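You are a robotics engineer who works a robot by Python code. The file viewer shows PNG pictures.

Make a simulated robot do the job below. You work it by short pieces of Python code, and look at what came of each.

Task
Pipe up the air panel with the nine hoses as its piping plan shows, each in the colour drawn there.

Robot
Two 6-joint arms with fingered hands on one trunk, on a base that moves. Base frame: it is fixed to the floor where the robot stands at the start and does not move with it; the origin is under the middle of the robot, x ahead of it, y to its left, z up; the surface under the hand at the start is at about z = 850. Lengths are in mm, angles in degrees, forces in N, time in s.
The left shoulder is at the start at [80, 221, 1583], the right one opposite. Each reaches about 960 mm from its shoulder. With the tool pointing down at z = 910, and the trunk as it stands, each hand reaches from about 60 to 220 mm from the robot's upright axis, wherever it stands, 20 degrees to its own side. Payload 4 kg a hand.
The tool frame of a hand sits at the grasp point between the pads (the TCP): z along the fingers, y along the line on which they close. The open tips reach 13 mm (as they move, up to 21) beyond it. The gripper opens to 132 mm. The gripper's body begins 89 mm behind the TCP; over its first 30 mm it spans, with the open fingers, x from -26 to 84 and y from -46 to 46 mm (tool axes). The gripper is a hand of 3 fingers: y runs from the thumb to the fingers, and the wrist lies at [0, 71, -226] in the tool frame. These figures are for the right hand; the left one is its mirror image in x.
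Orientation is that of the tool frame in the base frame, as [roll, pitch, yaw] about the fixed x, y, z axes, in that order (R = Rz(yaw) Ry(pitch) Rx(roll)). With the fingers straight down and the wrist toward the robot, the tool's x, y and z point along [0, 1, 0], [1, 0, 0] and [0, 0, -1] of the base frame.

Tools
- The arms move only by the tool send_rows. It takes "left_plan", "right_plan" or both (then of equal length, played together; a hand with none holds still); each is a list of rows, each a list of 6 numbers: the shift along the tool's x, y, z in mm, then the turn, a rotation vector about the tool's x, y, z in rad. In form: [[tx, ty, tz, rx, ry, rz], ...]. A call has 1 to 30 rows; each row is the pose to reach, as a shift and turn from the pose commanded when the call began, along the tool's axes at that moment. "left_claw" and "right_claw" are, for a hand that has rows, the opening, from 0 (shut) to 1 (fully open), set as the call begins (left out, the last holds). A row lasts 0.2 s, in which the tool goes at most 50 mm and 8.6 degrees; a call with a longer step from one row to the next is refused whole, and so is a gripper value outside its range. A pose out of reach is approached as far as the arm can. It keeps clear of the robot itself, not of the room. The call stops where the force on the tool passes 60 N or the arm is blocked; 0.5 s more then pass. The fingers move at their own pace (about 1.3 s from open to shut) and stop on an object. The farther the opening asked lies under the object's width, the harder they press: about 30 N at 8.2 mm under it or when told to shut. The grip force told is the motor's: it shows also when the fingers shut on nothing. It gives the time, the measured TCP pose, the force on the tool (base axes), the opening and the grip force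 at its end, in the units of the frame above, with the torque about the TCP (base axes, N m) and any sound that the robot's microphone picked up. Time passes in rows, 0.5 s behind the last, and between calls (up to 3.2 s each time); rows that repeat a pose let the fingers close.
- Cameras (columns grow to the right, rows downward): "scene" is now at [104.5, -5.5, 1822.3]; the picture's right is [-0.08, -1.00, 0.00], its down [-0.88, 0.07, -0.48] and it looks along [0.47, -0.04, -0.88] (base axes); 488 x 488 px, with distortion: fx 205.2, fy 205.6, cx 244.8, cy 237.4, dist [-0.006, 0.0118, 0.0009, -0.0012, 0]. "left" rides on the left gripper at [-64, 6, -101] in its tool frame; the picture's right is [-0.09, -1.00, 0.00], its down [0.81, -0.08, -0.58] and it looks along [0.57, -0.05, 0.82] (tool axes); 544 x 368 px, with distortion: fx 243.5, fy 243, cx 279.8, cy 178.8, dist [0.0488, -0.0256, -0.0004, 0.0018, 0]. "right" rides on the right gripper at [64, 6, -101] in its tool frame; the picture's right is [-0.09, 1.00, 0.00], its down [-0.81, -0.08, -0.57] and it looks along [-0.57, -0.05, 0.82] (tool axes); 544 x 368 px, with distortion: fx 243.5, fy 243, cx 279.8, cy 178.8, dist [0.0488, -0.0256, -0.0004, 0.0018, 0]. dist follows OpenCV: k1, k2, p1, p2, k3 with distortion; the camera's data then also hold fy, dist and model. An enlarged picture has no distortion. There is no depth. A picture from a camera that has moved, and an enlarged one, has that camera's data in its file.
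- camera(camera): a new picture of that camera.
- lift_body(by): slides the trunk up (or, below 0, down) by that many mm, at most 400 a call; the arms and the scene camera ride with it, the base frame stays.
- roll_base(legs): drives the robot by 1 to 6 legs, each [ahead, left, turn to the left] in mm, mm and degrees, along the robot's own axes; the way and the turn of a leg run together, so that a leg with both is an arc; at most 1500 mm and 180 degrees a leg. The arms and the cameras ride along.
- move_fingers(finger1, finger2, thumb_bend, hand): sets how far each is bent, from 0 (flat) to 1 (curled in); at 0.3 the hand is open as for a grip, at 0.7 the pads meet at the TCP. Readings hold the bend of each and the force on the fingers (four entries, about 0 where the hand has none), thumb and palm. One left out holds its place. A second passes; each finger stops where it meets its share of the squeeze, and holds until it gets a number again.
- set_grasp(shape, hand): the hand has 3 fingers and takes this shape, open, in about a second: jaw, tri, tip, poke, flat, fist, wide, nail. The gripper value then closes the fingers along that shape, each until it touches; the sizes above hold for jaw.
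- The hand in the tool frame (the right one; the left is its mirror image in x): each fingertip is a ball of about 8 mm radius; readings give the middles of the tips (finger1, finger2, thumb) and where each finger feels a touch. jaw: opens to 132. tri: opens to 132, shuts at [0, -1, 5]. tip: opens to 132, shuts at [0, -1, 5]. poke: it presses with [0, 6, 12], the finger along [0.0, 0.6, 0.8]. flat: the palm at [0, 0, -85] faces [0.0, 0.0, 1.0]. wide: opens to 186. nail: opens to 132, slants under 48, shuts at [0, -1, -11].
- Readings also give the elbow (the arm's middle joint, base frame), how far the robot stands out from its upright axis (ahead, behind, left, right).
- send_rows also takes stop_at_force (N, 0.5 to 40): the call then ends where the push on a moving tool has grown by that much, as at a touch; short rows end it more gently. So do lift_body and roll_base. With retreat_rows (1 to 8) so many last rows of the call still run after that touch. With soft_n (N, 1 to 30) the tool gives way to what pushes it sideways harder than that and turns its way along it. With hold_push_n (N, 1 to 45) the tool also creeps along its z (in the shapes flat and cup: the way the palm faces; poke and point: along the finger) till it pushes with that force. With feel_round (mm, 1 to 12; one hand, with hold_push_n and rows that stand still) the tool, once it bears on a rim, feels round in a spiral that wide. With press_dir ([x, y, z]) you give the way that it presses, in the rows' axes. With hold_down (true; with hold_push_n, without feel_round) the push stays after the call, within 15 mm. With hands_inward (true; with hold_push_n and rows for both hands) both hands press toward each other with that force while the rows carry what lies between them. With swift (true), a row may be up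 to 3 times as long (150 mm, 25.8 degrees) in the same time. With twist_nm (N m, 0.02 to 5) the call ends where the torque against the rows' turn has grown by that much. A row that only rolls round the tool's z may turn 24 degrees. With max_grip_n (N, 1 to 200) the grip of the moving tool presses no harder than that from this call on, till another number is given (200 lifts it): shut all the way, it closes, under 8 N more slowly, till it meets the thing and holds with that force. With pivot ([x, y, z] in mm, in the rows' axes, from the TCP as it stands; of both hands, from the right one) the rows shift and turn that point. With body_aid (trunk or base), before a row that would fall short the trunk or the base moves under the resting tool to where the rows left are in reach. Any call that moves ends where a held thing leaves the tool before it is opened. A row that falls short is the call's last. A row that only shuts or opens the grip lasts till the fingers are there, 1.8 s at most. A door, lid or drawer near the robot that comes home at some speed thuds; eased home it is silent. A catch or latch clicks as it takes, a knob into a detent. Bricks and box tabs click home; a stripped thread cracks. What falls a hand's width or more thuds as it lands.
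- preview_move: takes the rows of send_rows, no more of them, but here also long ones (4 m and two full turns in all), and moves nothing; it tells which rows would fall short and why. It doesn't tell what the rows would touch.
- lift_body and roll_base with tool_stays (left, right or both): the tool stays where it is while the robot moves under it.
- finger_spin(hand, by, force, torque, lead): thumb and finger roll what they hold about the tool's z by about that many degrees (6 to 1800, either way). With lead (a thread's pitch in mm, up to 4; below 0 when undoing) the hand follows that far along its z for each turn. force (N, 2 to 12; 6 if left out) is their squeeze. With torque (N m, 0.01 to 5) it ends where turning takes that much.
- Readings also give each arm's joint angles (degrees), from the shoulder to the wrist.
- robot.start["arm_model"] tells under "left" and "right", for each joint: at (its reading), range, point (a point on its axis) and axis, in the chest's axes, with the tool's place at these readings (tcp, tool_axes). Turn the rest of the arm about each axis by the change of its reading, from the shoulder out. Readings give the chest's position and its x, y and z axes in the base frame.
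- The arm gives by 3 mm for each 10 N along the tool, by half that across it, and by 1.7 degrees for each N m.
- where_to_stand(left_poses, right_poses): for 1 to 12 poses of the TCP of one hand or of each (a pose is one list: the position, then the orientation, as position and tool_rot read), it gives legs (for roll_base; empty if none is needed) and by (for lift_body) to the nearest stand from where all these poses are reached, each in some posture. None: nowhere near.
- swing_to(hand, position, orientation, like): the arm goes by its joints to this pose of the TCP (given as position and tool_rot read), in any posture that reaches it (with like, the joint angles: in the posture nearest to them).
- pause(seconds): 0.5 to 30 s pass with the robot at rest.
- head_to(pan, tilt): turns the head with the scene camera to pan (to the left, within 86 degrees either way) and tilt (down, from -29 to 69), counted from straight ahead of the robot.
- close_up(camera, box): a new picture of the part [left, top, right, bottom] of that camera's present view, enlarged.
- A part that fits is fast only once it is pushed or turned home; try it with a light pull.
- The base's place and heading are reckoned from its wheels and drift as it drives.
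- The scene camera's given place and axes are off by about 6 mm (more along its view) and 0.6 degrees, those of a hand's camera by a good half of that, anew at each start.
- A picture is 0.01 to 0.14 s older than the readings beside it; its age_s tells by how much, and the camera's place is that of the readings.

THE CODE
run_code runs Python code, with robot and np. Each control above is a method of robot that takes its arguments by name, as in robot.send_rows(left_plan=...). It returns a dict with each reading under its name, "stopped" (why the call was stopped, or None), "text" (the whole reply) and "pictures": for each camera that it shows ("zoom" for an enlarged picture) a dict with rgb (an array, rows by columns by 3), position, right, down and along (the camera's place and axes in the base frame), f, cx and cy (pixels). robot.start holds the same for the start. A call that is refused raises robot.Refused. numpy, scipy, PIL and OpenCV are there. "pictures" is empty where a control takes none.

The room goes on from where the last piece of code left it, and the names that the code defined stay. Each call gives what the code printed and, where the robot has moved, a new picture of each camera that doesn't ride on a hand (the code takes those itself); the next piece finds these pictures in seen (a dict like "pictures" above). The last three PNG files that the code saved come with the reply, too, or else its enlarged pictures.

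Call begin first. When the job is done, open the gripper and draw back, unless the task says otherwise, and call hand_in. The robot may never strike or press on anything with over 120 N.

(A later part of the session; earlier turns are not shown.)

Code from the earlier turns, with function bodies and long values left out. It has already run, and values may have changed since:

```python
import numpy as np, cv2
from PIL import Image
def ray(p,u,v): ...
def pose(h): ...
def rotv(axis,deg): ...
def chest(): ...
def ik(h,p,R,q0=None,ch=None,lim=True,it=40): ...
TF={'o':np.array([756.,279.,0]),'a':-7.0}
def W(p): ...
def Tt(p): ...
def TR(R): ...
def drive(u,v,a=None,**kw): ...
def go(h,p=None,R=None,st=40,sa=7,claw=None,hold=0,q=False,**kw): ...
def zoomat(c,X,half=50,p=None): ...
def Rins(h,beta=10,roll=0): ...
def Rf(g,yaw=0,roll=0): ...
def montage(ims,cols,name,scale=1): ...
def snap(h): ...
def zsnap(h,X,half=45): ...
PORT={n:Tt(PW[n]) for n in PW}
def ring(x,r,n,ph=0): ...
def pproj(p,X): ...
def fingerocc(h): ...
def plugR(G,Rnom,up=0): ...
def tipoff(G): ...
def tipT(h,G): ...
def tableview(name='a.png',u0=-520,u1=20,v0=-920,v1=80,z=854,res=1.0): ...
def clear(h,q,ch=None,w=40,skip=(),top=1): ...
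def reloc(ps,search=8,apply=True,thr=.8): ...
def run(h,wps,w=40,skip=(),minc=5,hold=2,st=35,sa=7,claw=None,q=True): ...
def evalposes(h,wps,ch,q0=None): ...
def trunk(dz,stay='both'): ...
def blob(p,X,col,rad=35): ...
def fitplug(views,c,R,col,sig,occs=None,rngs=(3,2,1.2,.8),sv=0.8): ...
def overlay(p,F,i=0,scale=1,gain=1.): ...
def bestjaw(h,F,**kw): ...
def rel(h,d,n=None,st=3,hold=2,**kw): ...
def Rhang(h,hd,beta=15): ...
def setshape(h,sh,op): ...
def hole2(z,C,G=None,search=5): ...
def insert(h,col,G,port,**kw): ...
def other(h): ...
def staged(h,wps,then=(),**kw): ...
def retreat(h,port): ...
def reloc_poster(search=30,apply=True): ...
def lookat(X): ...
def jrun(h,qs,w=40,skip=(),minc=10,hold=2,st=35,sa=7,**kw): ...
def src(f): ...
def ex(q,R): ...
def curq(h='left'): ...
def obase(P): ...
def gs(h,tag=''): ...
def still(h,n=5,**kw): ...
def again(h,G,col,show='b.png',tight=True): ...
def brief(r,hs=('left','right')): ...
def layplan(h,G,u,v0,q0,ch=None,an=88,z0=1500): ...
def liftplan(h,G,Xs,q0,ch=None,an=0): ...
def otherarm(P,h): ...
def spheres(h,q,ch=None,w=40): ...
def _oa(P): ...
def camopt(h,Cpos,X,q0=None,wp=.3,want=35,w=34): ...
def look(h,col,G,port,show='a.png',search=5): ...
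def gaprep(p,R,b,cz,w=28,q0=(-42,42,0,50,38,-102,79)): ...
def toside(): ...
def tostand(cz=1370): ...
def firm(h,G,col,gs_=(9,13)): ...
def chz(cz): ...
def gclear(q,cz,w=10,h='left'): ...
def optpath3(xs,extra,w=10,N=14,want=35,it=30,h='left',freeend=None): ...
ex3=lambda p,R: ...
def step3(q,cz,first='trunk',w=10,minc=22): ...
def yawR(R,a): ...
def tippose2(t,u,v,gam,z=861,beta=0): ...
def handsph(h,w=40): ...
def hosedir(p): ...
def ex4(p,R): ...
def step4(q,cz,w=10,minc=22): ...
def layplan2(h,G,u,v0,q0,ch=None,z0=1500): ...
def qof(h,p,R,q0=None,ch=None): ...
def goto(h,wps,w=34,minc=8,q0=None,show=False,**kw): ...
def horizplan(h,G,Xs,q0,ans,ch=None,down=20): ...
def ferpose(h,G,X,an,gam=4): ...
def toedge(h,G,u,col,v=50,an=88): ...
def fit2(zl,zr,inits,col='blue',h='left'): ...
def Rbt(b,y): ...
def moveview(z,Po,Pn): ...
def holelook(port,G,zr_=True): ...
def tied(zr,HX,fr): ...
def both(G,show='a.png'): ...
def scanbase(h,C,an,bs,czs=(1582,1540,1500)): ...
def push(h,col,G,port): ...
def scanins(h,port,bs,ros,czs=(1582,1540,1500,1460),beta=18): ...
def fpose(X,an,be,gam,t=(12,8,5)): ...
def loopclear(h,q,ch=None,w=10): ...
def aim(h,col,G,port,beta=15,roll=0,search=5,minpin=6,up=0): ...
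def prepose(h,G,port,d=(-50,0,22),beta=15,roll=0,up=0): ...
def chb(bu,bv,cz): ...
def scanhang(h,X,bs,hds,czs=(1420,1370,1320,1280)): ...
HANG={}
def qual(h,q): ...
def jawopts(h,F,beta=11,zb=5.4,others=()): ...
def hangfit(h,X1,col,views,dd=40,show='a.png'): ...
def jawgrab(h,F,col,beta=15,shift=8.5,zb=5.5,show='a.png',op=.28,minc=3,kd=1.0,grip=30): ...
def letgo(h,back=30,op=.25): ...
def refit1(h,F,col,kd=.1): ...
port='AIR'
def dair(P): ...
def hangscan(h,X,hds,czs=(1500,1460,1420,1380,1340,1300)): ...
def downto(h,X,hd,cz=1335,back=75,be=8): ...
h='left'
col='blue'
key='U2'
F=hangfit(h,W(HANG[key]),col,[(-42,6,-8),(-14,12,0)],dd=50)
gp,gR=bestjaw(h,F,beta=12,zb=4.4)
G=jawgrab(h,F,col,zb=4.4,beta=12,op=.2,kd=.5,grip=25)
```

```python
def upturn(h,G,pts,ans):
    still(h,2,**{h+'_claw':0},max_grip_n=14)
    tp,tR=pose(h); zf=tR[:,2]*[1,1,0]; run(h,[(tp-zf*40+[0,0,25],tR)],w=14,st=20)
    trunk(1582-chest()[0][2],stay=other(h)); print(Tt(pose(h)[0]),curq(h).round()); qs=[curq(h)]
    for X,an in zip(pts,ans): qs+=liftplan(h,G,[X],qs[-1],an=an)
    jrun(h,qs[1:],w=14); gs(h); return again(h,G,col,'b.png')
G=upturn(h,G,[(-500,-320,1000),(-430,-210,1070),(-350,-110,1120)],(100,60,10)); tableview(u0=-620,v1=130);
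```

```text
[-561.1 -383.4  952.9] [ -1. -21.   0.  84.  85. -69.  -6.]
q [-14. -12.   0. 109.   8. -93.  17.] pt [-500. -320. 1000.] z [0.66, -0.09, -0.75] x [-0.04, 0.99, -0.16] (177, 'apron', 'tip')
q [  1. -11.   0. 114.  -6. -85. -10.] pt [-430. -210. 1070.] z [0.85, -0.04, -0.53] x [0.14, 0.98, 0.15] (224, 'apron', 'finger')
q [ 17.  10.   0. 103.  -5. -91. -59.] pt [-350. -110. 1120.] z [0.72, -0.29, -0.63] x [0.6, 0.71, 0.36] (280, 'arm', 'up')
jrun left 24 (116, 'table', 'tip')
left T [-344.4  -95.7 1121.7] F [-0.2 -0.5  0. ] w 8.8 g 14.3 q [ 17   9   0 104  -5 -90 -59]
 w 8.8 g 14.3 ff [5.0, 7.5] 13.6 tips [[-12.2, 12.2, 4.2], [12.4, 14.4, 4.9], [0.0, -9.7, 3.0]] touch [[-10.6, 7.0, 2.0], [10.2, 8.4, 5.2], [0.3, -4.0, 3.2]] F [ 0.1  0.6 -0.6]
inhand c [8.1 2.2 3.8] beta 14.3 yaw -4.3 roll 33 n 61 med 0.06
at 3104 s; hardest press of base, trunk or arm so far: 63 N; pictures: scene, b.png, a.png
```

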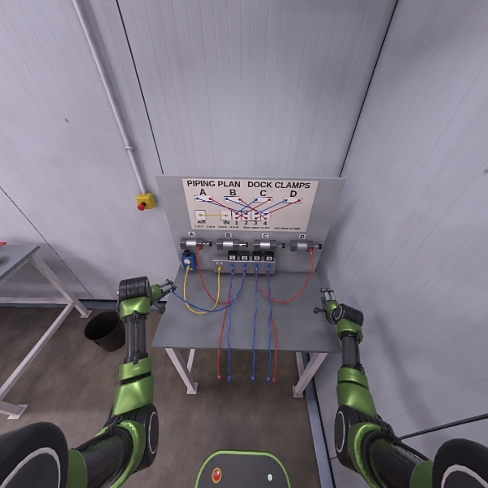

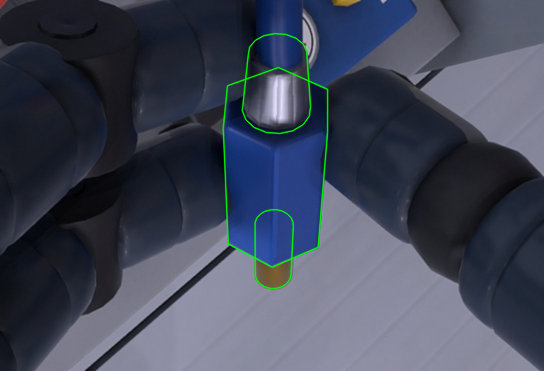

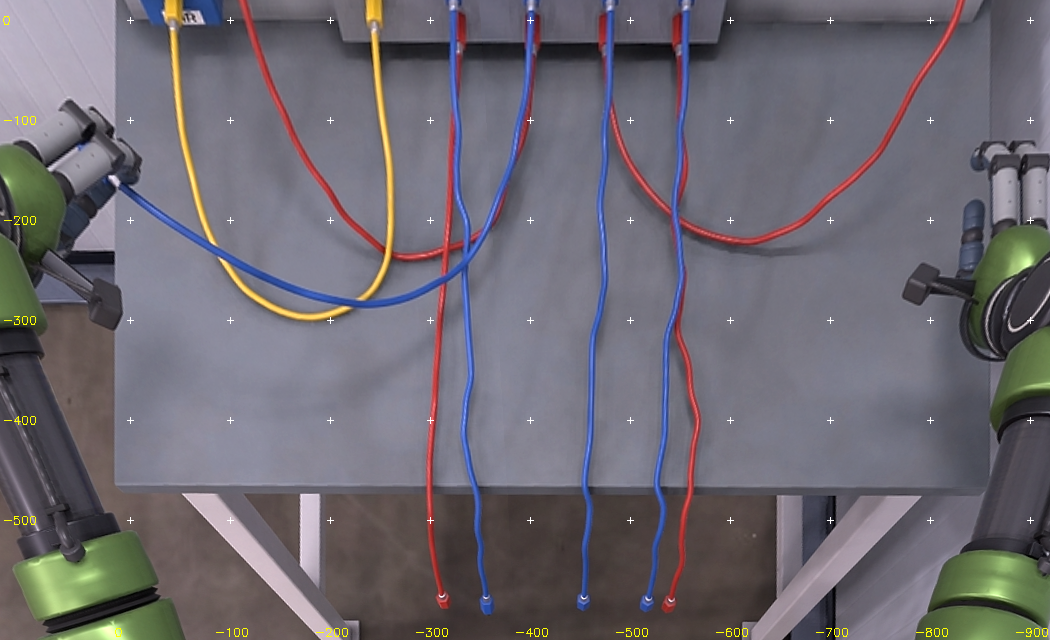

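```python
def scanport(h,G,port,bs,ros,BE,up=0,czs=(1582,1540,1500)):
    for bu,bv in bs:
      for RO in ros:
        best=None
        for cz in czs:
            ch=chb(bu,bv,cz); m=99
            for d in((-110,0,30),(-50,0,22),(15,0,0)):
                q,e=ik(h,*prepose(h,G,port,d,roll=RO,beta=BE,up=up),ch=ch,lim=False); m=min(m,qual(h,q) if e<1 else -50)
            if best is None or m>best[0]+2: best=(round(m),cz,np.round(q).tolist(),clear(h,q,ch,w=14,top=3)[1:3])
        print(bu,bv,RO,best)
port='A1'; BE=14.5
scanport(h,G,port,[(-800,-400),(-780,-340)],(0,-15,-25),BE)
```

```text
-800 -400 0 (23, 1582, [5.0, 36.0, 0.0, 62.0, -38.0, -80.0, -93.0], [(43, 'air', 'tip'), (44, 'panel', 'tip')])
-800 -400 -15 (20, 1582, [10.0, 37.0, 0.0, 61.0, -22.0, -80.0, -97.0], [(39, 'air', 'tip'), (44, 'panel', 'tip')])
-800 -400 -25 (19, 1582, [14.0, 39.0, 0.0, 58.0, -11.0, -80.0, -99.0], [(36, 'air', 'tip'), (44, 'panel', 'tip')])
-780 -340 0 (18, 1582, [-1.0, 32.0, 0.0, 69.0, -39.0, -86.0, -90.0], [(43, 'air', 'tip'), (44, 'panel', 'tip')])
-780 -340 -15 (16, 1582, [5.0, 32.0, 0.0, 70.0, -23.0, -86.0, -93.0], [(39, 'air', 'tip'), (44, 'panel', 'tip')])
-780 -340 -25 (15, 1582, [9.0, 33.0, 0.0, 68.0, -13.0, -85.0, -95.0], [(36, 'air', 'tip'), (44, 'panel', 'tip')])
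at 3104 s; hardest press of base, trunk or arm so far: 63 N; pictures: none, as the robot has not moved
```

```python
def toport(h,G,port,RO,bs,UP=0,via=None):
    drive(*bs,tool_stays='both'); lookat([0,-400,1100]); reloc_poster(); G=again(h,G,col,None); BE=np.degrees(np.arcsin(G['Rt'][2,0])); P=PORT[port]
    pp=prepose(h,G,port,roll=RO,beta=BE,up=UP); fin=prepose(h,G,port,(18,0,0),roll=RO,beta=BE,up=UP)
    staged(h,[via or (W([-220,P[1],P[2]+45]),Rins(h,28,RO)),pp],then=[fin],w=14,st=22,hold=3); reloc([snap(h)])
    still(h,3,**{h+'_claw':0},max_grip_n=27); gs(h); G=again(h,G,col,None)
    return aim(h,col,G,port,roll=RO,beta=BE,up=UP)
G=toport(h,G,port,-12,(-790,-410))
```

```text
base [-792.  -409.8   -0.8] None [531.0, 290.0, 400.0, 431.0]
poster n 14 shift [-2.89, -3.11, -0.15] med 0.08
inhand c [8.2 2.1 3.8] beta 14.4 yaw -4.4 roll 32 n 62 med 0.07
staged [1580. 1580. 1580.] [16, 25, 25]
reloc ['A1', 'B1'] shift [ 0.4  0.7 -0.1] rms 0.22
 w 9.1 g 27.2 ff [8.8, 14.6] 25.9 tips [[-11.9, 10.8, 5.4], [12.4, 14.4, 4.9], [-0.1, -9.1, 2.4]] touch [[-10.3, 7.7, 1.1], [10.5, 9.3, 4.4], [-0.6, -3.8, 2.8]] F [ 0.  -0.2 -0. ]
inhand c [8.4 2.7 3.7] beta 16.8 yaw -5.9 roll 32 n 61 med 0.12
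inhand c [8.4 2.9 3.5] beta 18.2 yaw -6.1 roll 31 n 61 15 med 0.08 sd [0.7 0.1 0.5 1.5 0.5 0.2]
  tip-port [-13.7  -1.4  -0.5] dir [-0.2 -1.4] hole (array([0. , 0.2, 1.2]), np.float64(3.55), 60, 0.04)
inhand c [6.1 3.5 3.2] beta 3.8 yaw -7.8 roll 28 n 65 24 med 0.08 sd [1.  0.5 0.3 2.  0.4 0.6]
  tip-port [-10.4   1.3   6.4] dir [ 4.5 13.4] hole None
err [10.4 -1.1 -5.2]
at 3116 s; hardest press of base, trunk or arm so far: 63 N; pictures: scene, a.png
```

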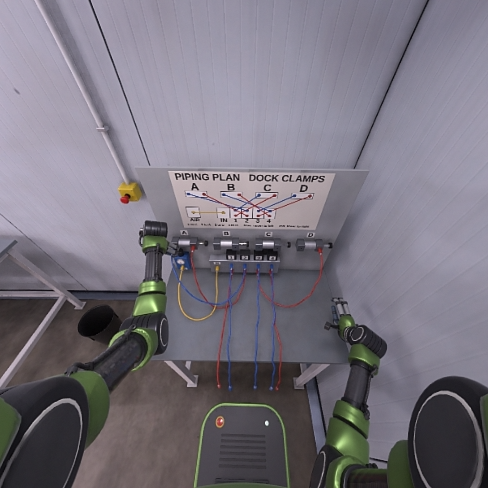

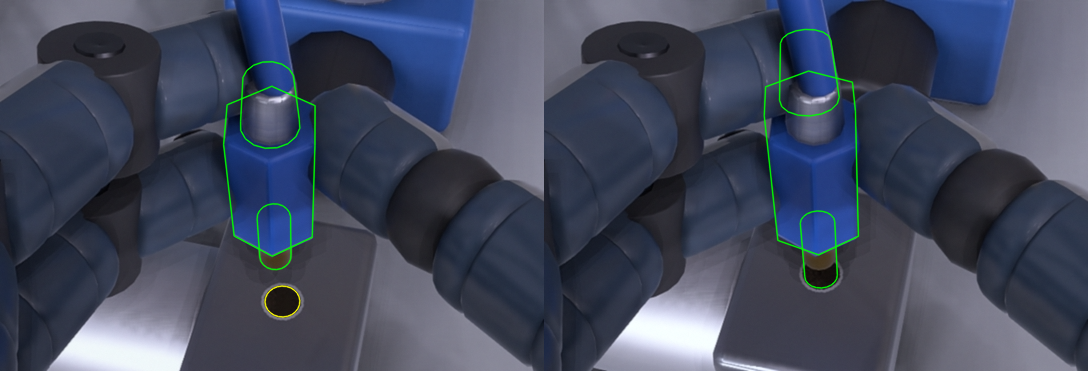

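```python
def Gfrom(ct,be,yw,ro=30,s=1):
    a=np.array([s*np.cos(np.radians(be)),np.sin(np.radians(yw)),np.sin(np.radians(be))]); a/=np.linalg.norm(a)
    y=np.array([0,1.,0]); y=y-a*(a@y); y/=np.linalg.norm(y); return dict(ct=np.array(ct,float),Rt=np.c_[a,y,np.cross(a,y)]@rotv([1,0,0],ro))
def look2(h,col,G,port,search=5):
    tp,tR=pose(h); z=zsnap(h,tp+tR@(G['ct']+G['Rt'][:,0]*3),55)
    f=fitplug([z],tp+tR@G['ct'],tR@G['Rt'],col,[1,1,1,5,2.5,2],[fingerocc(h)],rngs=(1.2,.8,.8)); f['ct']=tR.T@(f['c']-tp); f['Rt']=tR.T@f['R']; f['z']=z; a=f['Rt'][:,0]
    ho=hole2(z,PORT[port],f,search); im=overlay(z,f)
    if ho: uv=pproj(z,W(ho[0]+ring(0,ho[1],24))); cv2.polylines(im,[np.round(uv*16).astype(np.int32)],True,(255,255,0),1,cv2.LINE_AA,4)
    print('c',f['ct'],'beta %.1f yaw %.1f'%tuple(np.degrees(np.arcsin(a[[2,1]]))),'n',f['n'],f['npin'],'med %.2f'%f['med'],'tip-port',tipT(h,f)-PORT[port],'dir',np.degrees(TR(f['R'])[1:,0]),'hole',ho and (ho[0]-PORT[port],round(ho[1],2),ho[2],round(ho[3],2))); f['im']=im
    return f,ho
def aim(h,col,G,port,beta=15,roll=0,search=5,minpin=6,up=0):
    R=plugR(G,Rins(h,beta,roll),up); run(h,[(W(PORT[port]+[-14,0,0])-R@tipoff(G),R)],w=14,st=12,hold=3,minc=5)
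    G,f=look(h,col,G,port,None,search); im0=G['im']
    if not f or G['npin']<minpin: Image.fromarray(im0).save('a.png'); raise RuntimeError('no hole or pin')
    R=plugR(G,pose(h)[1],up); go(h,W(f[0]+[-10,0,0])-R@tipoff(G),R,st=4,hold=3,q=True)
    G,f2=look2(h,col,G,port,search); montage([im0,G['im']],2,'a.png')
    if f2 and abs(f2[1]-f[1])<.15 and f2[3]<.08: f=f2
    G['hole']=f[0]; G['err']=f[0]-tipT(h,G); print('err',G['err']); return G
G=Gfrom([8.4,2.9,3.5],18.5,-6.1,31); rel(h,[-3,0,0],hold=3); G,ho=look2(h,col,G,port); Image.fromarray(G['im']).resize((1088,742)).save('a.png')
```

```text
c [8.3 2.9 3.3] beta 18.7 yaw -6.0 n 59 14 med 0.10 tip-port [-9.5 -0.5  1.3] dir [-0.4 -0.5] hole (array([ 0. , -0.5,  0.9]), np.float64(3.58), 43, 0.02)
at 3117 s; hardest press of base, trunk or arm so far: 63 N; pictures: scene, a.png
```

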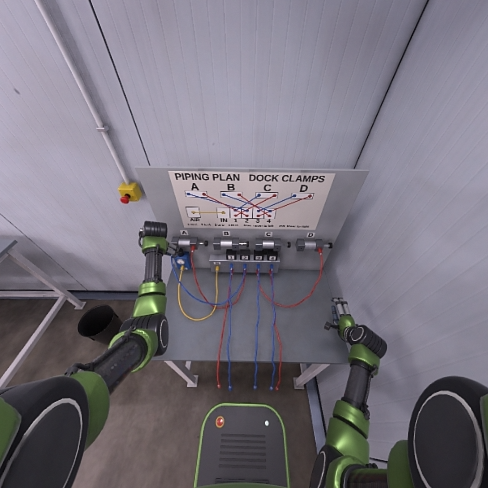

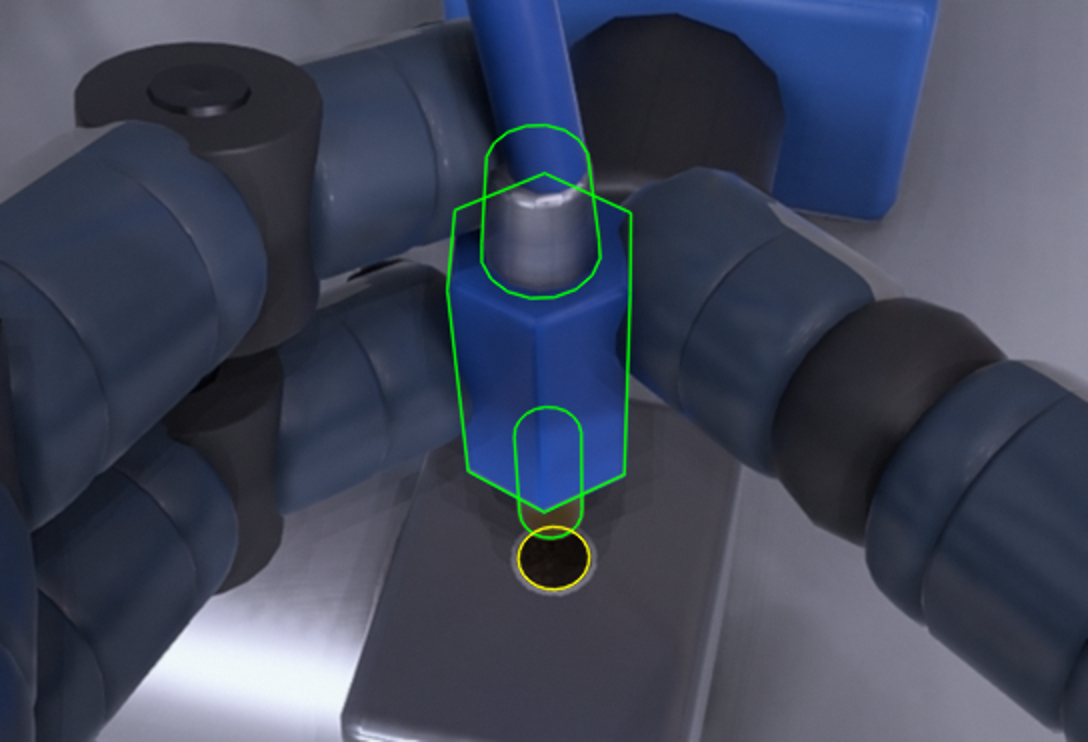

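```python
G['hole']=ho[0]; G['err']=G['hole']-tipT(h,G)+[-.5,0,.3]; print(G['err']); insert(h,col,G,port)
```

```text
[ 9.  -0.1 -0.2]
 push 1.0:-2,-1,-0 4.4:-3,-1,1 4.4:-3,-1,1 7.4:-6,-1,1 7.8:-5,-1,0 8.0:-7,-1,0 9.3:-11,-1,-0 9.5:-12,-1,1 12.6:-16,-1,-0 14.6:-17,0,0 17.1:-16,-0,-0 ['heard: snap']
 pull [-5.9 -2.3 -0.3  4.3] depth 15.5 ['hardest press of base, trunk or arm so far: 63 N', 'stops so far: 1']
 seated A1 [-14.   -0.2   0.9] n 66
at 3139 s; hardest press of base, trunk or arm so far: 63 N; pictures: scene, b.png
```

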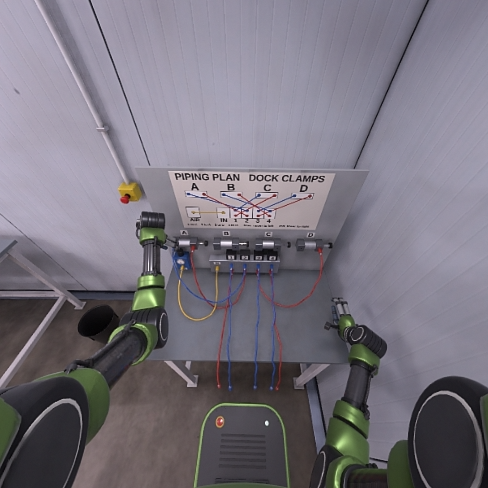

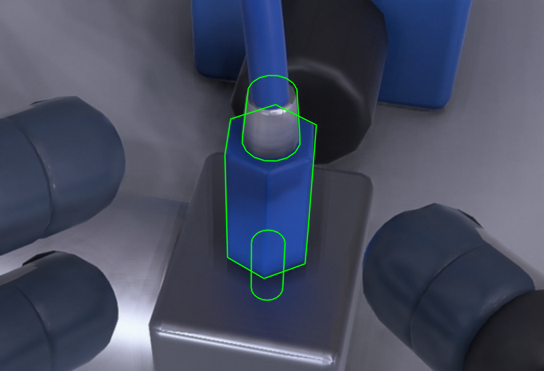

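```python
retreat(h,port); tableview('c.png',u0=-620,v1=130);
def tofar(bs=(-980,-420)): drive(*bs,tool_stays='right'); lookat([0,-400,1100]); reloc_poster()
def rehang(key,col,rad=25):
    z=zoomat('scene',W(HANG[key]),16); b=blob(z,W(HANG[key]),col,rad); o,d=ray(z,*b); X=Tt(o+d*((HANG[key][2]-o[2])/d[2])); print(key,HANG[key].round(),'->',X.round()); HANG[key]=X
tofar(); key='U1'; rehang('U1','blue'); rehang('L1','red'); hangscan('left',HANG[key],(-50,-40,-30,-20,-10,0),czs=(1380,1340,1300))
downto(h,HANG[key],-40)
F=hangfit(h,W(HANG[key]),col,[(-40,6,-8),(-12,12,0)],dd=50); JO=jawopts(h,F,others=['L1','U3'])
```

```text
staged [1581. 1581.] [31, 27]
base [-982.2 -420.2   -0.5] None [723.0, 290.0, 433.0, 416.0]
poster n 14 shift [1.88, -1.92, 0.03] med 0.08
U1 [-537. -345.  682.] -> [-541. -347.  682.]
L1 [-530. -294.  674.] -> [-533. -295.  674.]
-50 [10, 12, 10] [  22.  -10.    0.   73.   71. -105.  -23.]
-40 [17, 22, 20] [ 20. -16.   0.  79.  77. -95. -21.]
-30 [21, 30, 16] [ 15. -22.   0.  83.  84. -81. -21.]
-20 [23, 27, 17] [  3. -27.   0.  85.  96. -62. -23.]
-10 [24, 33, 31] [-17. -29.   0.  87. 119. -39. -34.]
0 [-14, -14, -13] [-39. -28.   0.  86. 177. -23. -80.]
q* [  28.  -13.    0.   66.   74. -101.  -35.] 0.0 14
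jrun left 16 (100, 'table', 'tip')
left T [-592.1 -299.3  935.3] F [-0.1  0.5 -0.8] w 32.0 g 0.1 q [  28  -12    0   65   74 -100  -34]
[-592.5 -300.6  690.8]
free plug [-532.8 -345.9  680.4] an 177.9 pitch 79.9 n 218 73 med 0.07 tri [0.55, 0.55] offs [array([-2.7, -1.6, -0. ])]
hd 35 z [ 0.8  0.5 -0.3] [None, None, -85, -96, -104, -112] [[9.0, 41.0, 36.0], [23.0, -96.0, -52.0]]
hd -28 z [ 0.8 -0.4 -0.3] [None, None, 18, 28, 36, 37] [[19.0, 45.0, -13.0], [1.0, -101.0, 59.0]]
hd -89 z [ 0.  -1.  -0.2] [None, None, None, None, None, None] [[24.0, 4.0, -41.0], [-10.0, -5.0, 119.0]]
at 3162 s; hardest press of base, trunk or arm so far: 63 N; pictures: scene, c.png, a.png
```

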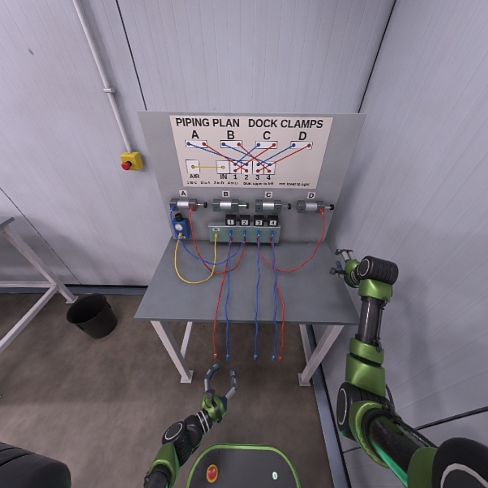

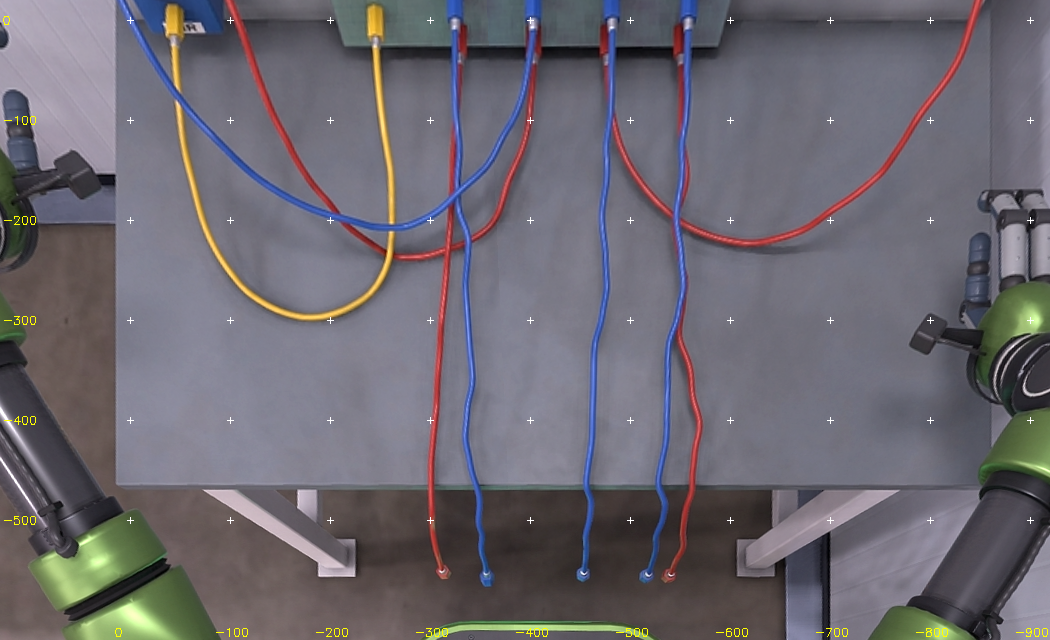

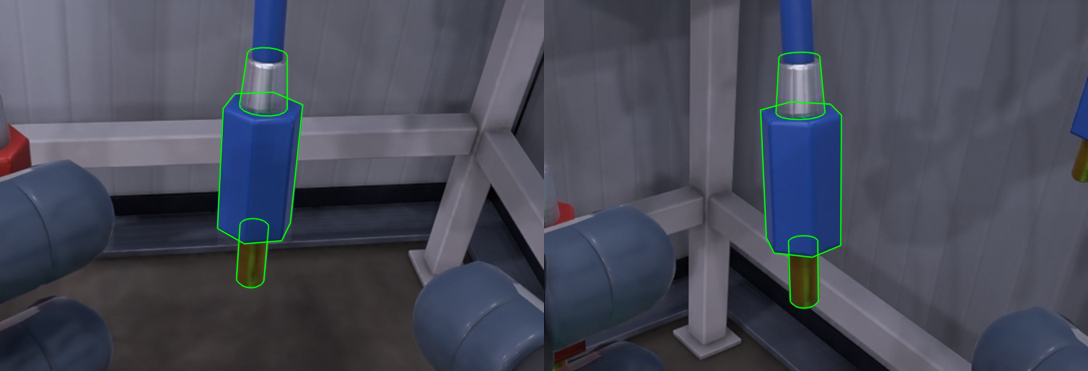

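```python
gp,gR=bestjaw(h,F,beta=11,zb=4.7); print(TR(gR)[:,2]); run(h,[(gp-gR[:,2]*50,gR)],st=20,w=55,claw=.2,hold=2)
G=jawgrab(h,F,col,zb=4.7,beta=11,op=.2,kd=.6,grip=25); gs(h)
```

```text
[ 0.8 -0.4 -0.3]
refit d [-1.8 -0.8  0.1] depth -0.9 rot [-0.3  0.6  0.7] n 81 med 0.06
w 8.7 g 24.9 [[-12.0, 10.0, 5.3], [11.7, 12.1, 5.4], [-0.1, -12.3, 2.9]] [10.6, 13.2, 0.0, 0.0, 24.9, 0.0]
inhand c [ 7.7 -0.   4.7] beta 13.6 yaw -4.4 roll 32 n 60 15 med 0.07 sd [0.6 0.1 0.6 1.6 0.6 0.2]
 w 8.7 g 24.9 ff [10.6, 13.2] 24.9 tips [[-12.0, 10.0, 5.3], [11.7, 12.1, 5.4], [-0.1, -12.3, 2.9]] touch [[-9.8, 5.7, 2.6], [10.4, 7.1, 4.1], [-0.2, -6.4, 3.3]] F [ 0.1  0.  -0. ]
at 3170 s; hardest press of base, trunk or arm so far: 63 N; pictures: scene, a.png
```

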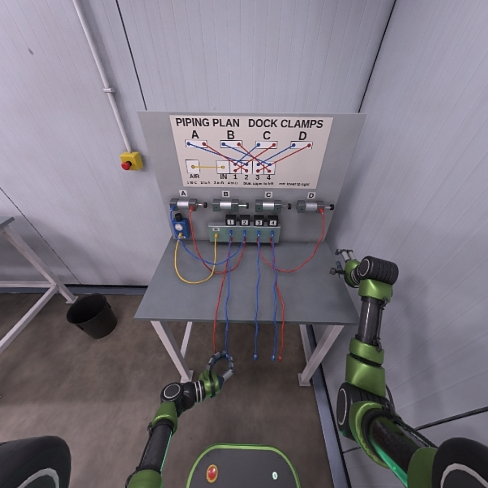

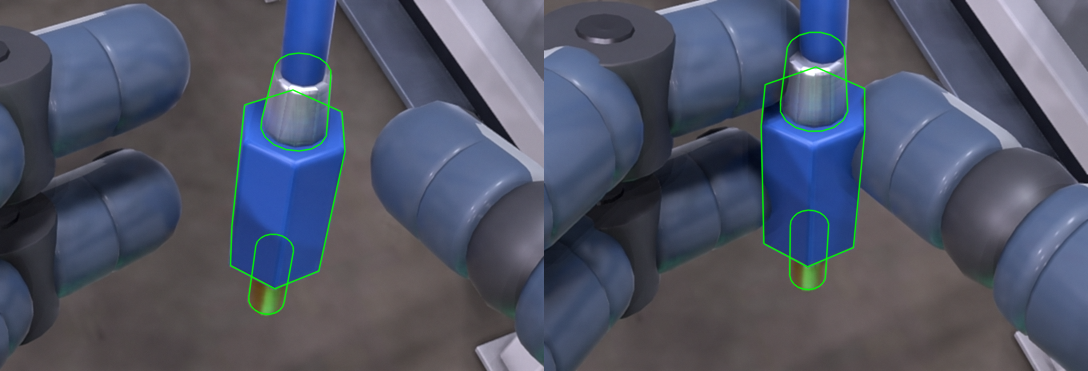

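```python
letgo(h,back=55,op=.2); trunk(1582-chest()[0][2],stay='right')
LOW={'left':lambda:(W([-280,-5,1045]),Rf(70)),'right':lambda:(W([-280,-785,1015]),Rf(70))}
for X in([-300,60,1015],[-330,80,1000],[-280,100,1015]):
    print(X,[[round(evalposes('left',[(W(X),Rf(70))],chb(bu,bv,cz),q0=[10,0,0,90,0,-70,0])) for cz in(1582,1500,1420,1340,1300)] for bu,bv in((-740,-400),(-740,-330),(-980,-330))])
```

```text
[-300, 60, 1015] [[44, 31, 19, 5, -2], [18, 14, 14, 4, 0], [36, 43, 30, 18, 12]]
[-330, 80, 1000] [[43, 31, 18, 5, -2], [22, 17, 16, 5, 1], [36, 44, 31, 19, 12]]
[-280, 100, 1015] [[43, 30, 18, 5, -2], [45, 31, 20, 7, -1], [31, 40, 32, 20, 14]]
at 3180 s; hardest press of base, trunk or arm so far: 63 N; pictures: scene
```

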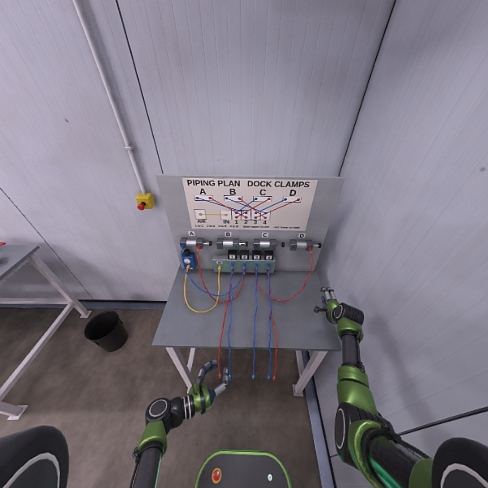

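```python
LOW['left']=lambda:(W([-290,90,1015]),Rf(70))
goto('left',[(W([-480,-100,1040]),Rf(62,-15)@rotv([0,0,1],-30)),LOW['left']()],w=30)
drive(-980,-335,tool_stays='both'); lookat([0,-400,1100]); reloc_poster(); h='right'; rehang('U1','blue')
hangscan('right',HANG[key],(50,40,30,20,10),czs=(1380,1340,1300))
downto(h,HANG[key],42)
F=hangfit(h,W(HANG[key]),col,[(14,6,-8),(40,12,0)],dd=50); JO=jawopts(h,F,others=['L1','U3'])
```

```text
jrun left 19 (67, 'body', 'elbow')
left T [-289.1   90.1 1017.4] F [ 0.4 -0.7 -0.4] w 28.0 g 0.1 q [ 35  22   0  61  20 -58 -41]
base [-978.2 -331.8   -0.6] None [719.0, 290.0, 482.0, 504.0]
poster n 14 shift [0.11, -2.1, -0.05] med 0.04
U1 [-541. -347.  682.] -> [-542. -346.  682.]
50 [12, 22, 21] [  9. -12.   0.  76.  77. -94. -20.]
40 [18, 28, 34] [  4. -18.   0.  80.  84. -81. -19.]
30 [21, 30, 37] [ -6. -23.   0.  83.  94. -64. -21.]
20 [22, 31, 35] [-22. -26.   0.  85. 112. -43. -28.]
10 [1, 5, 11] [-40. -26.   0.  85. 153. -24. -59.]
q* [ 12. -15.   0.  67.  82. -90. -33.] 0.1 25
jrun right 19 (31, 'table', 'finger')
right T [-592.8 -398.1  936.1] F [ 0.5 -0.4 -0.4] w 25.8 g 0.0 q [ 13 -14   0  67  82 -91 -33]
[-594.5 -397.4  691. ]
free plug [-535.6 -345.7  680.3] an 176.4 pitch 80.2 n 222 73 med 0.06 tri [0.62, 0.62] offs [array([ 1. ,  0.7, -0.3])]
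hd -29 z [ 0.8 -0.5 -0.3] [None, None, -83, -94, -104, -112] [[-18.0, -47.0, -11.0], [1.0, 98.0, 63.0]]
hd -90 z [ 0.  -1.  -0.2] [None, None, None, None, None, None] [[-24.0, -7.0, -41.0], [12.0, -0.0, 119.0]]
hd 34 z [ 0.8  0.5 -0.3] [None, None, 14, 26, 34, 40] [[-9.0, -41.0, 38.0], [-21.0, 98.0, -49.0]]
at 3203 s; hardest press of base, trunk or arm so far: 63 N; pictures: scene, a.png
```

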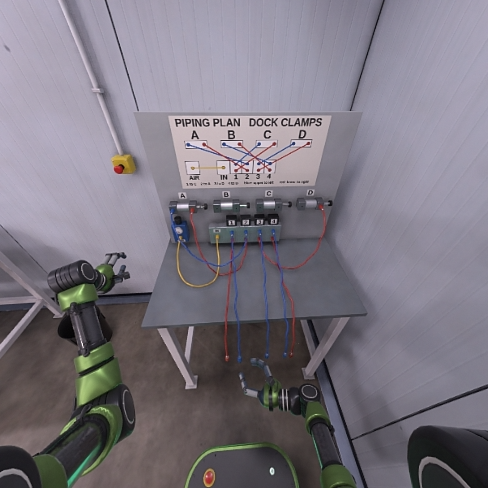

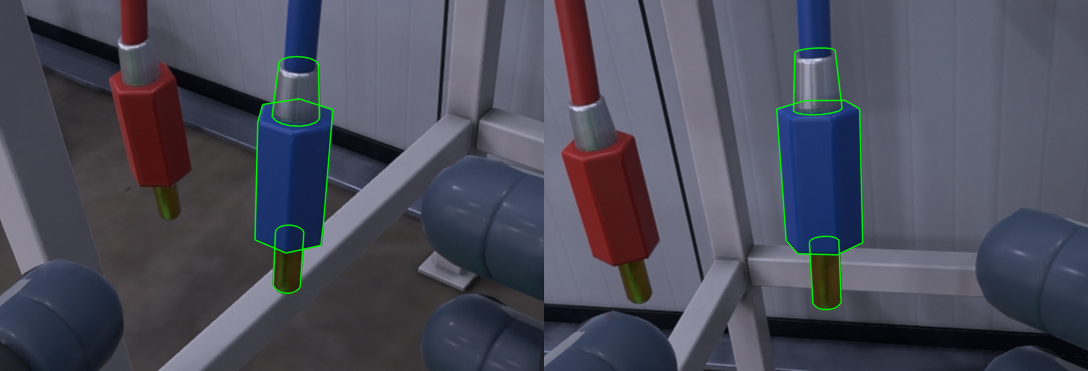

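```python
gp,gR=bestjaw(h,F,beta=11,zb=4.7); print(TR(gR)[:,2]); run(h,[(gp-gR[:,2]*50,gR)],st=20,w=55,claw=.22,hold=2)
G=jawgrab(h,F,col,zb=4.7,beta=11,op=.22,kd=.6,grip=25); gs(h)
```

```text
[ 0.8  0.5 -0.3]
refit d [-1.   0.8 -0.6] depth 0.6 rot [-2.   0.5 -0.6] n 84 med 0.05
w 5.9 g 25.3 [[11.6, 11.3, 5.5], [-11.9, 14.1, 5.4], [-0.5, -11.5, 3.7]] [11.1, 13.1, 0.0, 0.0, 26.0, 0.0]
inhand c [-9.5  1.1  7.5] beta 12.5 yaw -2.1 roll 34 n 54 17 med 0.07 sd [0.7 0.3 0.6 1.7 0.6 0.3]
 w 5.9 g 25.3 ff [11.1, 13.1] 26.0 tips [[11.6, 11.3, 5.5], [-11.9, 14.1, 5.4], [-0.5, -11.5, 3.7]] touch [[11.1, 5.8, 4.0], [-10.9, 8.1, 4.7], [-0.1, -5.3, 4.5]] F [ 0.1 -0.2  0. ]
at 3210 s; hardest press of base, trunk or arm so far: 63 N; pictures: scene, a.png
```

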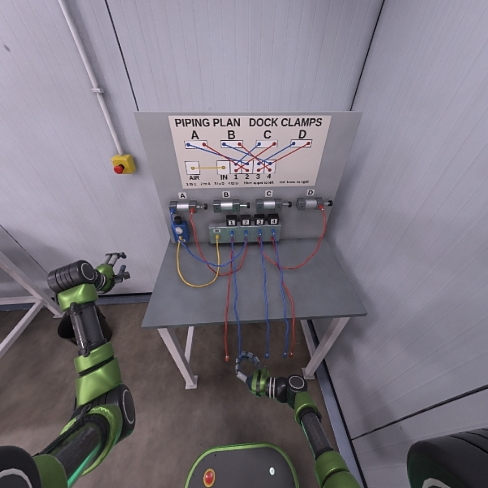

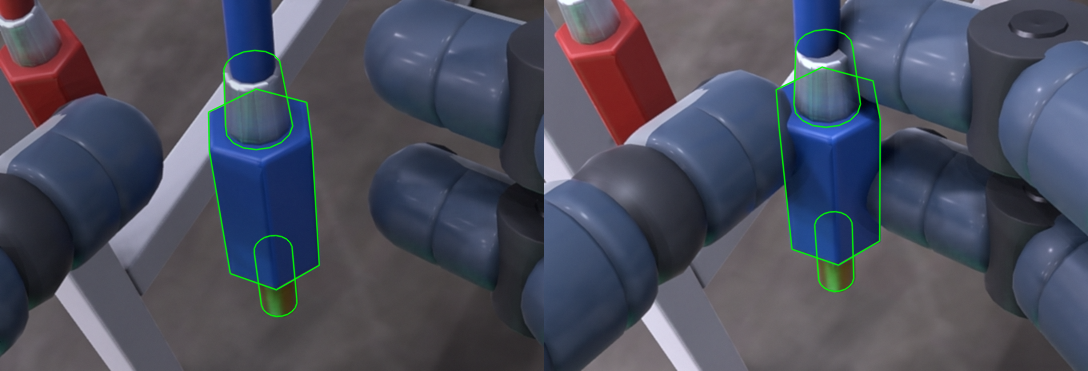

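```python
G=upturn(h,G,[(-500,-410,1000),(-430,-490,1070),(-350,-520,1120)],(-100,-60,-10)); tableview(u0=-620,v1=130);
port='C1'; scanport(h,G,port,[(-790,-335),(-790,-280)],(0,12,25),13)
```

```text
[-566.8 -371.   964.1] [ -0. -20.   0.  83.  88. -73.  -9.]
q [-17.  -9.   0. 107.  11. -97.  19.] pt [-500. -410. 1000.] z [0.62, 0.14, -0.77] x [0.02, 0.98, 0.19] (183, 'apron', 'tip')
q [ -7.  -8.   0. 113.  -4. -90.  -7.] pt [-430. -490. 1070.] z [0.81, 0.12, -0.58] x [-0.21, 0.97, -0.1] (230, 'apron', 'finger')
q [  3.   9.   0. 104.  -2. -95. -50.] pt [-350. -520. 1120.] z [0.67, 0.42, -0.62] x [-0.67, 0.69, -0.26] (236, 'wallR', 'up')
jrun right 23 (123, 'table', 'tip')
right T [-346.3 -533.  1125.3] F [-0.4 -0.3 -0.2] w 5.5 g 13.8 q [  4   9   0 104  -2 -95 -50]
 w 5.5 g 13.8 ff [6.1, 8.5] 16.0 tips [[11.6, 11.3, 5.5], [-11.9, 12.8, 6.0], [-0.5, -11.5, 3.7]] touch [[11.2, 5.8, 3.7], [-11.3, 7.8, 4.8], [0.1, -5.3, 4.7]] F [ 0.2 -0.2 -0. ]
inhand c [-9.3  1.   7.5] beta 11.6 yaw -2.4 roll 32 n 58 med 0.07
-790 -335 0 (6, 1582, [-15.0, 41.0, 0.0, 54.0, -41.0, -93.0, -77.0], [(44, 'panel', 'cam'), (65, 'mani', 'tip')])
-790 -335 12 (7, 1582, [-11.0, 39.0, 0.0, 59.0, -29.0, -92.0, -79.0], [(44, 'panel', 'cam'), (61, 'mani', 'tip')])
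-790 -335 25 (9, 1582, [-6.0, 37.0, 0.0, 61.0, -16.0, -90.0, -82.0], [(44, 'panel', 'cam'), (58, 'mani', 'tip')])
-790 -280 0 (9, 1582, [-10.0, 39.0, 0.0, 58.0, -41.0, -91.0, -82.0], [(44, 'panel', 'cam'), (65, 'mani', 'tip')])
-790 -280 12 (10, 1582, [-5.0, 37.0, 0.0, 62.0, -29.0, -90.0, -84.0], [(44, 'panel', 'cam'), (61, 'mani', 'tip')])
-790 -280 25 (10, 1582, [-0.0, 37.0, 0.0, 62.0, -15.0, -88.0, -87.0], [(44, 'panel', 'cam'), (58, 'mani', 'tip')])
at 3229 s; hardest press of base, trunk or arm so far: 63 N; pictures: scene, b.png, a.png
```

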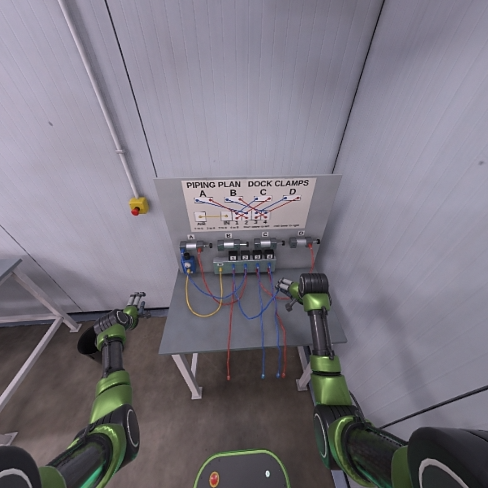

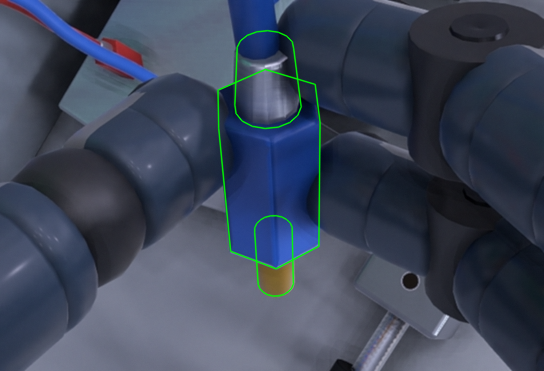

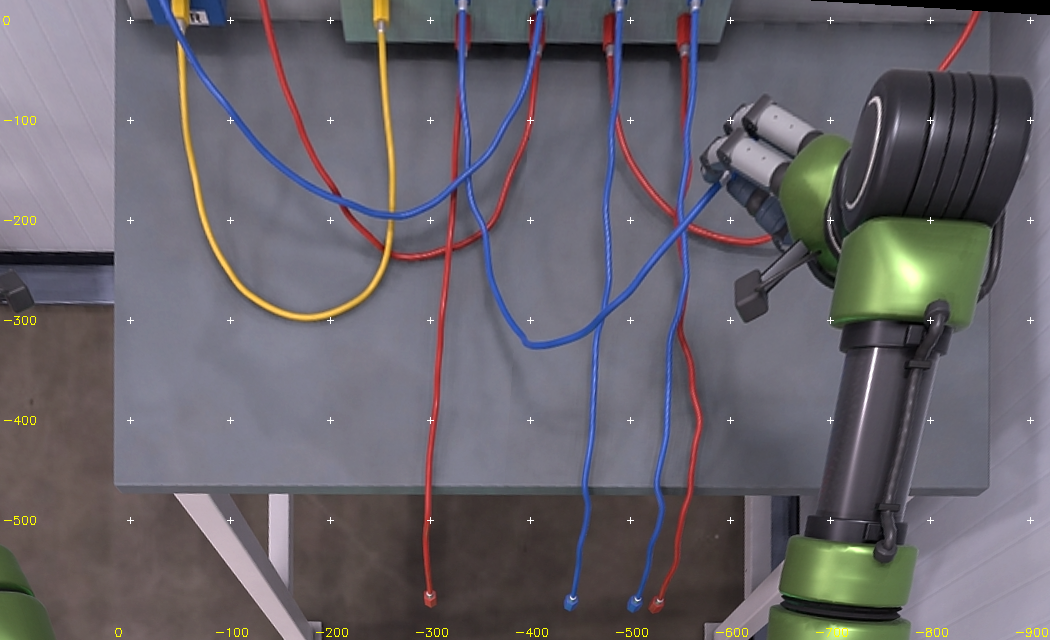

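```python
G=toport(h,G,port,15,(-800,-300),UP=1)
```

```text
base [-803.7 -308.    -1. ] None [530.0, 290.0, 451.0, 331.0]
poster n 14 shift [-3.49, -4.56, -0.2] med 0.04
inhand c [-9.3  1.   7.4] beta 11.5 yaw -2.2 roll 31 n 58 med 0.08
staged [1581. 1581. 1581.] [15, 15, 16]
reloc ['B1', 'C1'] shift [-2.6 -0.5 -0.7] rms 0.77
 w 5.1 g 26.4 ff [11.0, 13.7] 27.0 tips [[11.6, 11.3, 5.5], [-11.9, 12.8, 6.0], [-0.5, -11.5, 3.7]] touch [[10.7, 6.2, 3.9], [-11.0, 8.3, 4.6], [-0.1, -4.6, 3.9]] F [-0.2 -0.1 -0.3]
inhand c [-8.9  1.   7.1] beta 11.6 yaw -2.4 roll 32 n 56 med 0.10
inhand c [-9.5  1.2  7.6] beta 12.3 yaw -2.7 roll 30 n 59 20 med 0.11 sd [0.8 0.6 0.4 2.  0.5 0.5]
  tip-port [-12.8  -1.    1.3] dir [0.3 0.5] hole (array([ 0. , -0.8,  3.5]), np.float64(3.46), 60, 0.03)
c [-9.3  1.1  7.5] beta 12.0 yaw -2.4 n 57 20 med 0.10 tip-port [-9.   1.   2.6] dir [-0.2  1.4] hole (array([0. , 0.1, 3.4]), np.float64(3.45), 52, 0.04)
err [ 9.  -0.8  0.8]
at 3242 s; hardest press of base, trunk or arm so far: 63 N; pictures: scene, a.png
```

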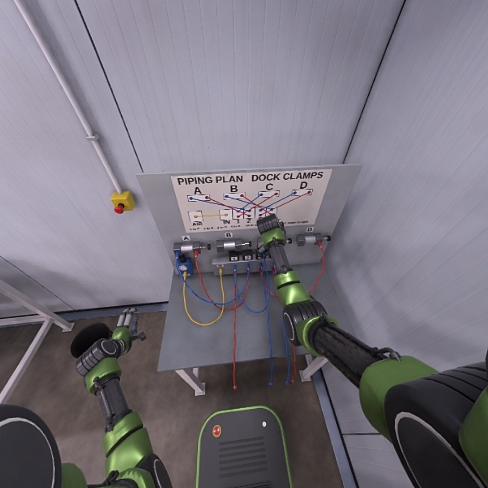

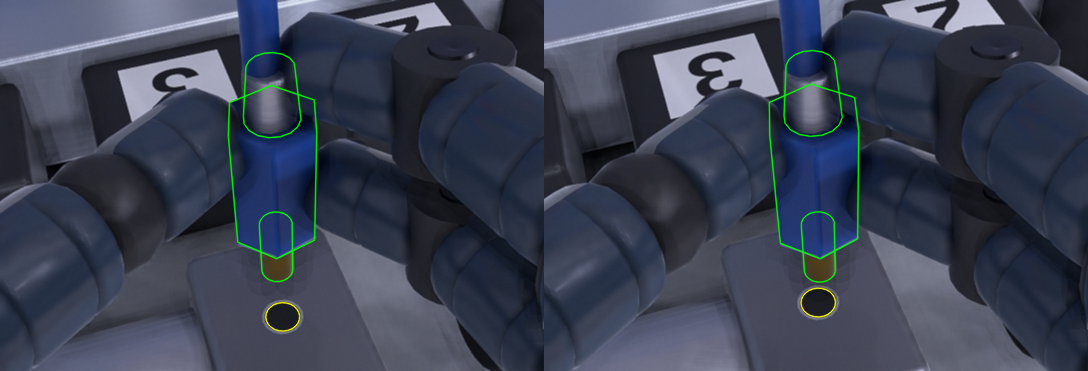

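```python
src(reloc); o,d=ray(G['z'],*pproj(G['z'],W(G['hole']))[0]); Hw=W(G['hole']); print('ray',d,'hole world z',Hw[2],'TF',TF)
s=reloc_poster(apply=False)
for dz in(0.5,):
    X=Hw+d*((PORT[port][2]+dz-Hw[2])/d[2]); print(Tt(X)-PORT[port],'radius',3.45*np.linalg.norm(X-o)/np.linalg.norm(Hw-o))
```

```text
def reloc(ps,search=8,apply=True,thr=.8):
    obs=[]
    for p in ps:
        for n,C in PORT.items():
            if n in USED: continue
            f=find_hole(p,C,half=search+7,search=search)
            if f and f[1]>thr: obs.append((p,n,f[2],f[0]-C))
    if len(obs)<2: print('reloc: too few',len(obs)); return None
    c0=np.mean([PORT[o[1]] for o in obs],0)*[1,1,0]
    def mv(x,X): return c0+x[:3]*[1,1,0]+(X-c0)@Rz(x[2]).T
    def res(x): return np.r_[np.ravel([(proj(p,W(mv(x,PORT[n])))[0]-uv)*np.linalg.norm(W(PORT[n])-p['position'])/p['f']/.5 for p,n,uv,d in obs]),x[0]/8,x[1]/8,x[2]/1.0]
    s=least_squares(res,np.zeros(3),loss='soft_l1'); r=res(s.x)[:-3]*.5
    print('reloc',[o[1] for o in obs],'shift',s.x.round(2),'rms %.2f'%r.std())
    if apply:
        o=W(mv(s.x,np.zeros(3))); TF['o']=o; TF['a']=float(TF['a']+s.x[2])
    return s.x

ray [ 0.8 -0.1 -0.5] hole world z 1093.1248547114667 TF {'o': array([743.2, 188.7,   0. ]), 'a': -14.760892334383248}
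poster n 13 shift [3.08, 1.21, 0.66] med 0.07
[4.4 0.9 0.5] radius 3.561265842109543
at 3242 s; hardest press of base, trunk or arm so far: 63 N; pictures: 2855_zoom.png, 2857_zoom.png
```

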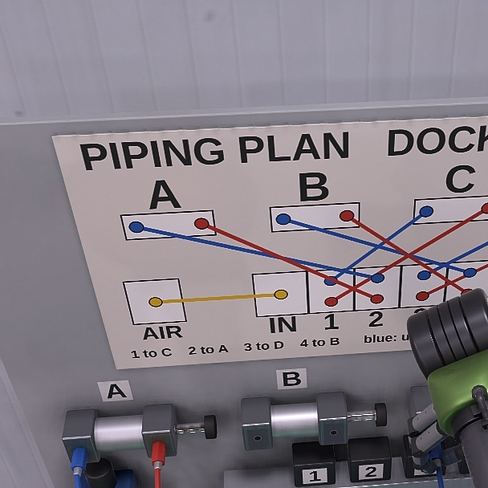

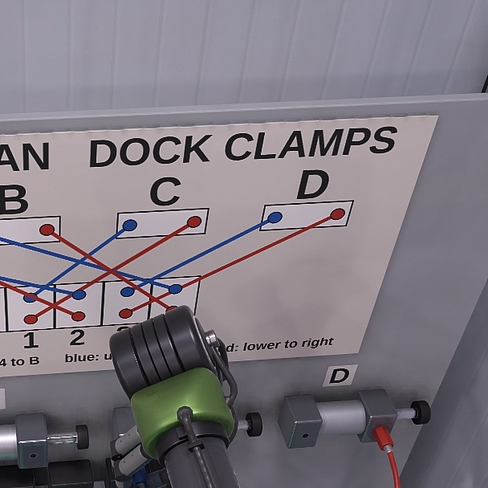

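```python
reloc_poster(); R=plugR(G,pose(h)[1],1); X=Tt(Hw+d*(3.7/ (TR(np.eye(3))@d)[0])); print(X-PORT[port])
go(h,W(X+[-10,0,0])-R@tipoff(G),R,st=4,hold=3,q=True); G,ho=look2(h,col,G,port); Image.fromarray(G['im']).save('a.png')
G['hole']=ho[0]; G['err']=G['hole']-tipT(h,G)+[0,0,-.3]; print(G['err'])
if np.abs(G['err'][1:]).max()<2.5: insert(h,col,G,port)
```

```text
poster n 13 shift [3.08, 1.21, 0.66] med 0.07
[0.  0.1 1. ]
c [-9.3  1.1  7.4] beta 12.1 yaw -2.3 n 57 20 med 0.10 tip-port [-11.3  -0.7   1.1] dir [0.4 0.8] hole (array([0. , 0. , 0.3]), np.float64(3.6), 51, 0.03)
[11.3  0.7 -1.1]
 push 4.0:-3,1,0 5.3:-5,0,1 8.4:-4,-0,-0 9.4:-7,-0,1 11.2:-11,0,0 11.5:-14,1,1 12.0:-16,1,2 16.2:-14,1,2 ['heard: snap']
 pull [-4.2  0.2  3.1] depth 16.3 ['hardest press of base, trunk or arm so far: 63 N', 'stops so far: 1']
 seated C1 [-13.3  -0.9   1. ] n 68
at 3260 s; hardest press of base, trunk or arm so far: 63 N; pictures: scene, a.png, b.png
```

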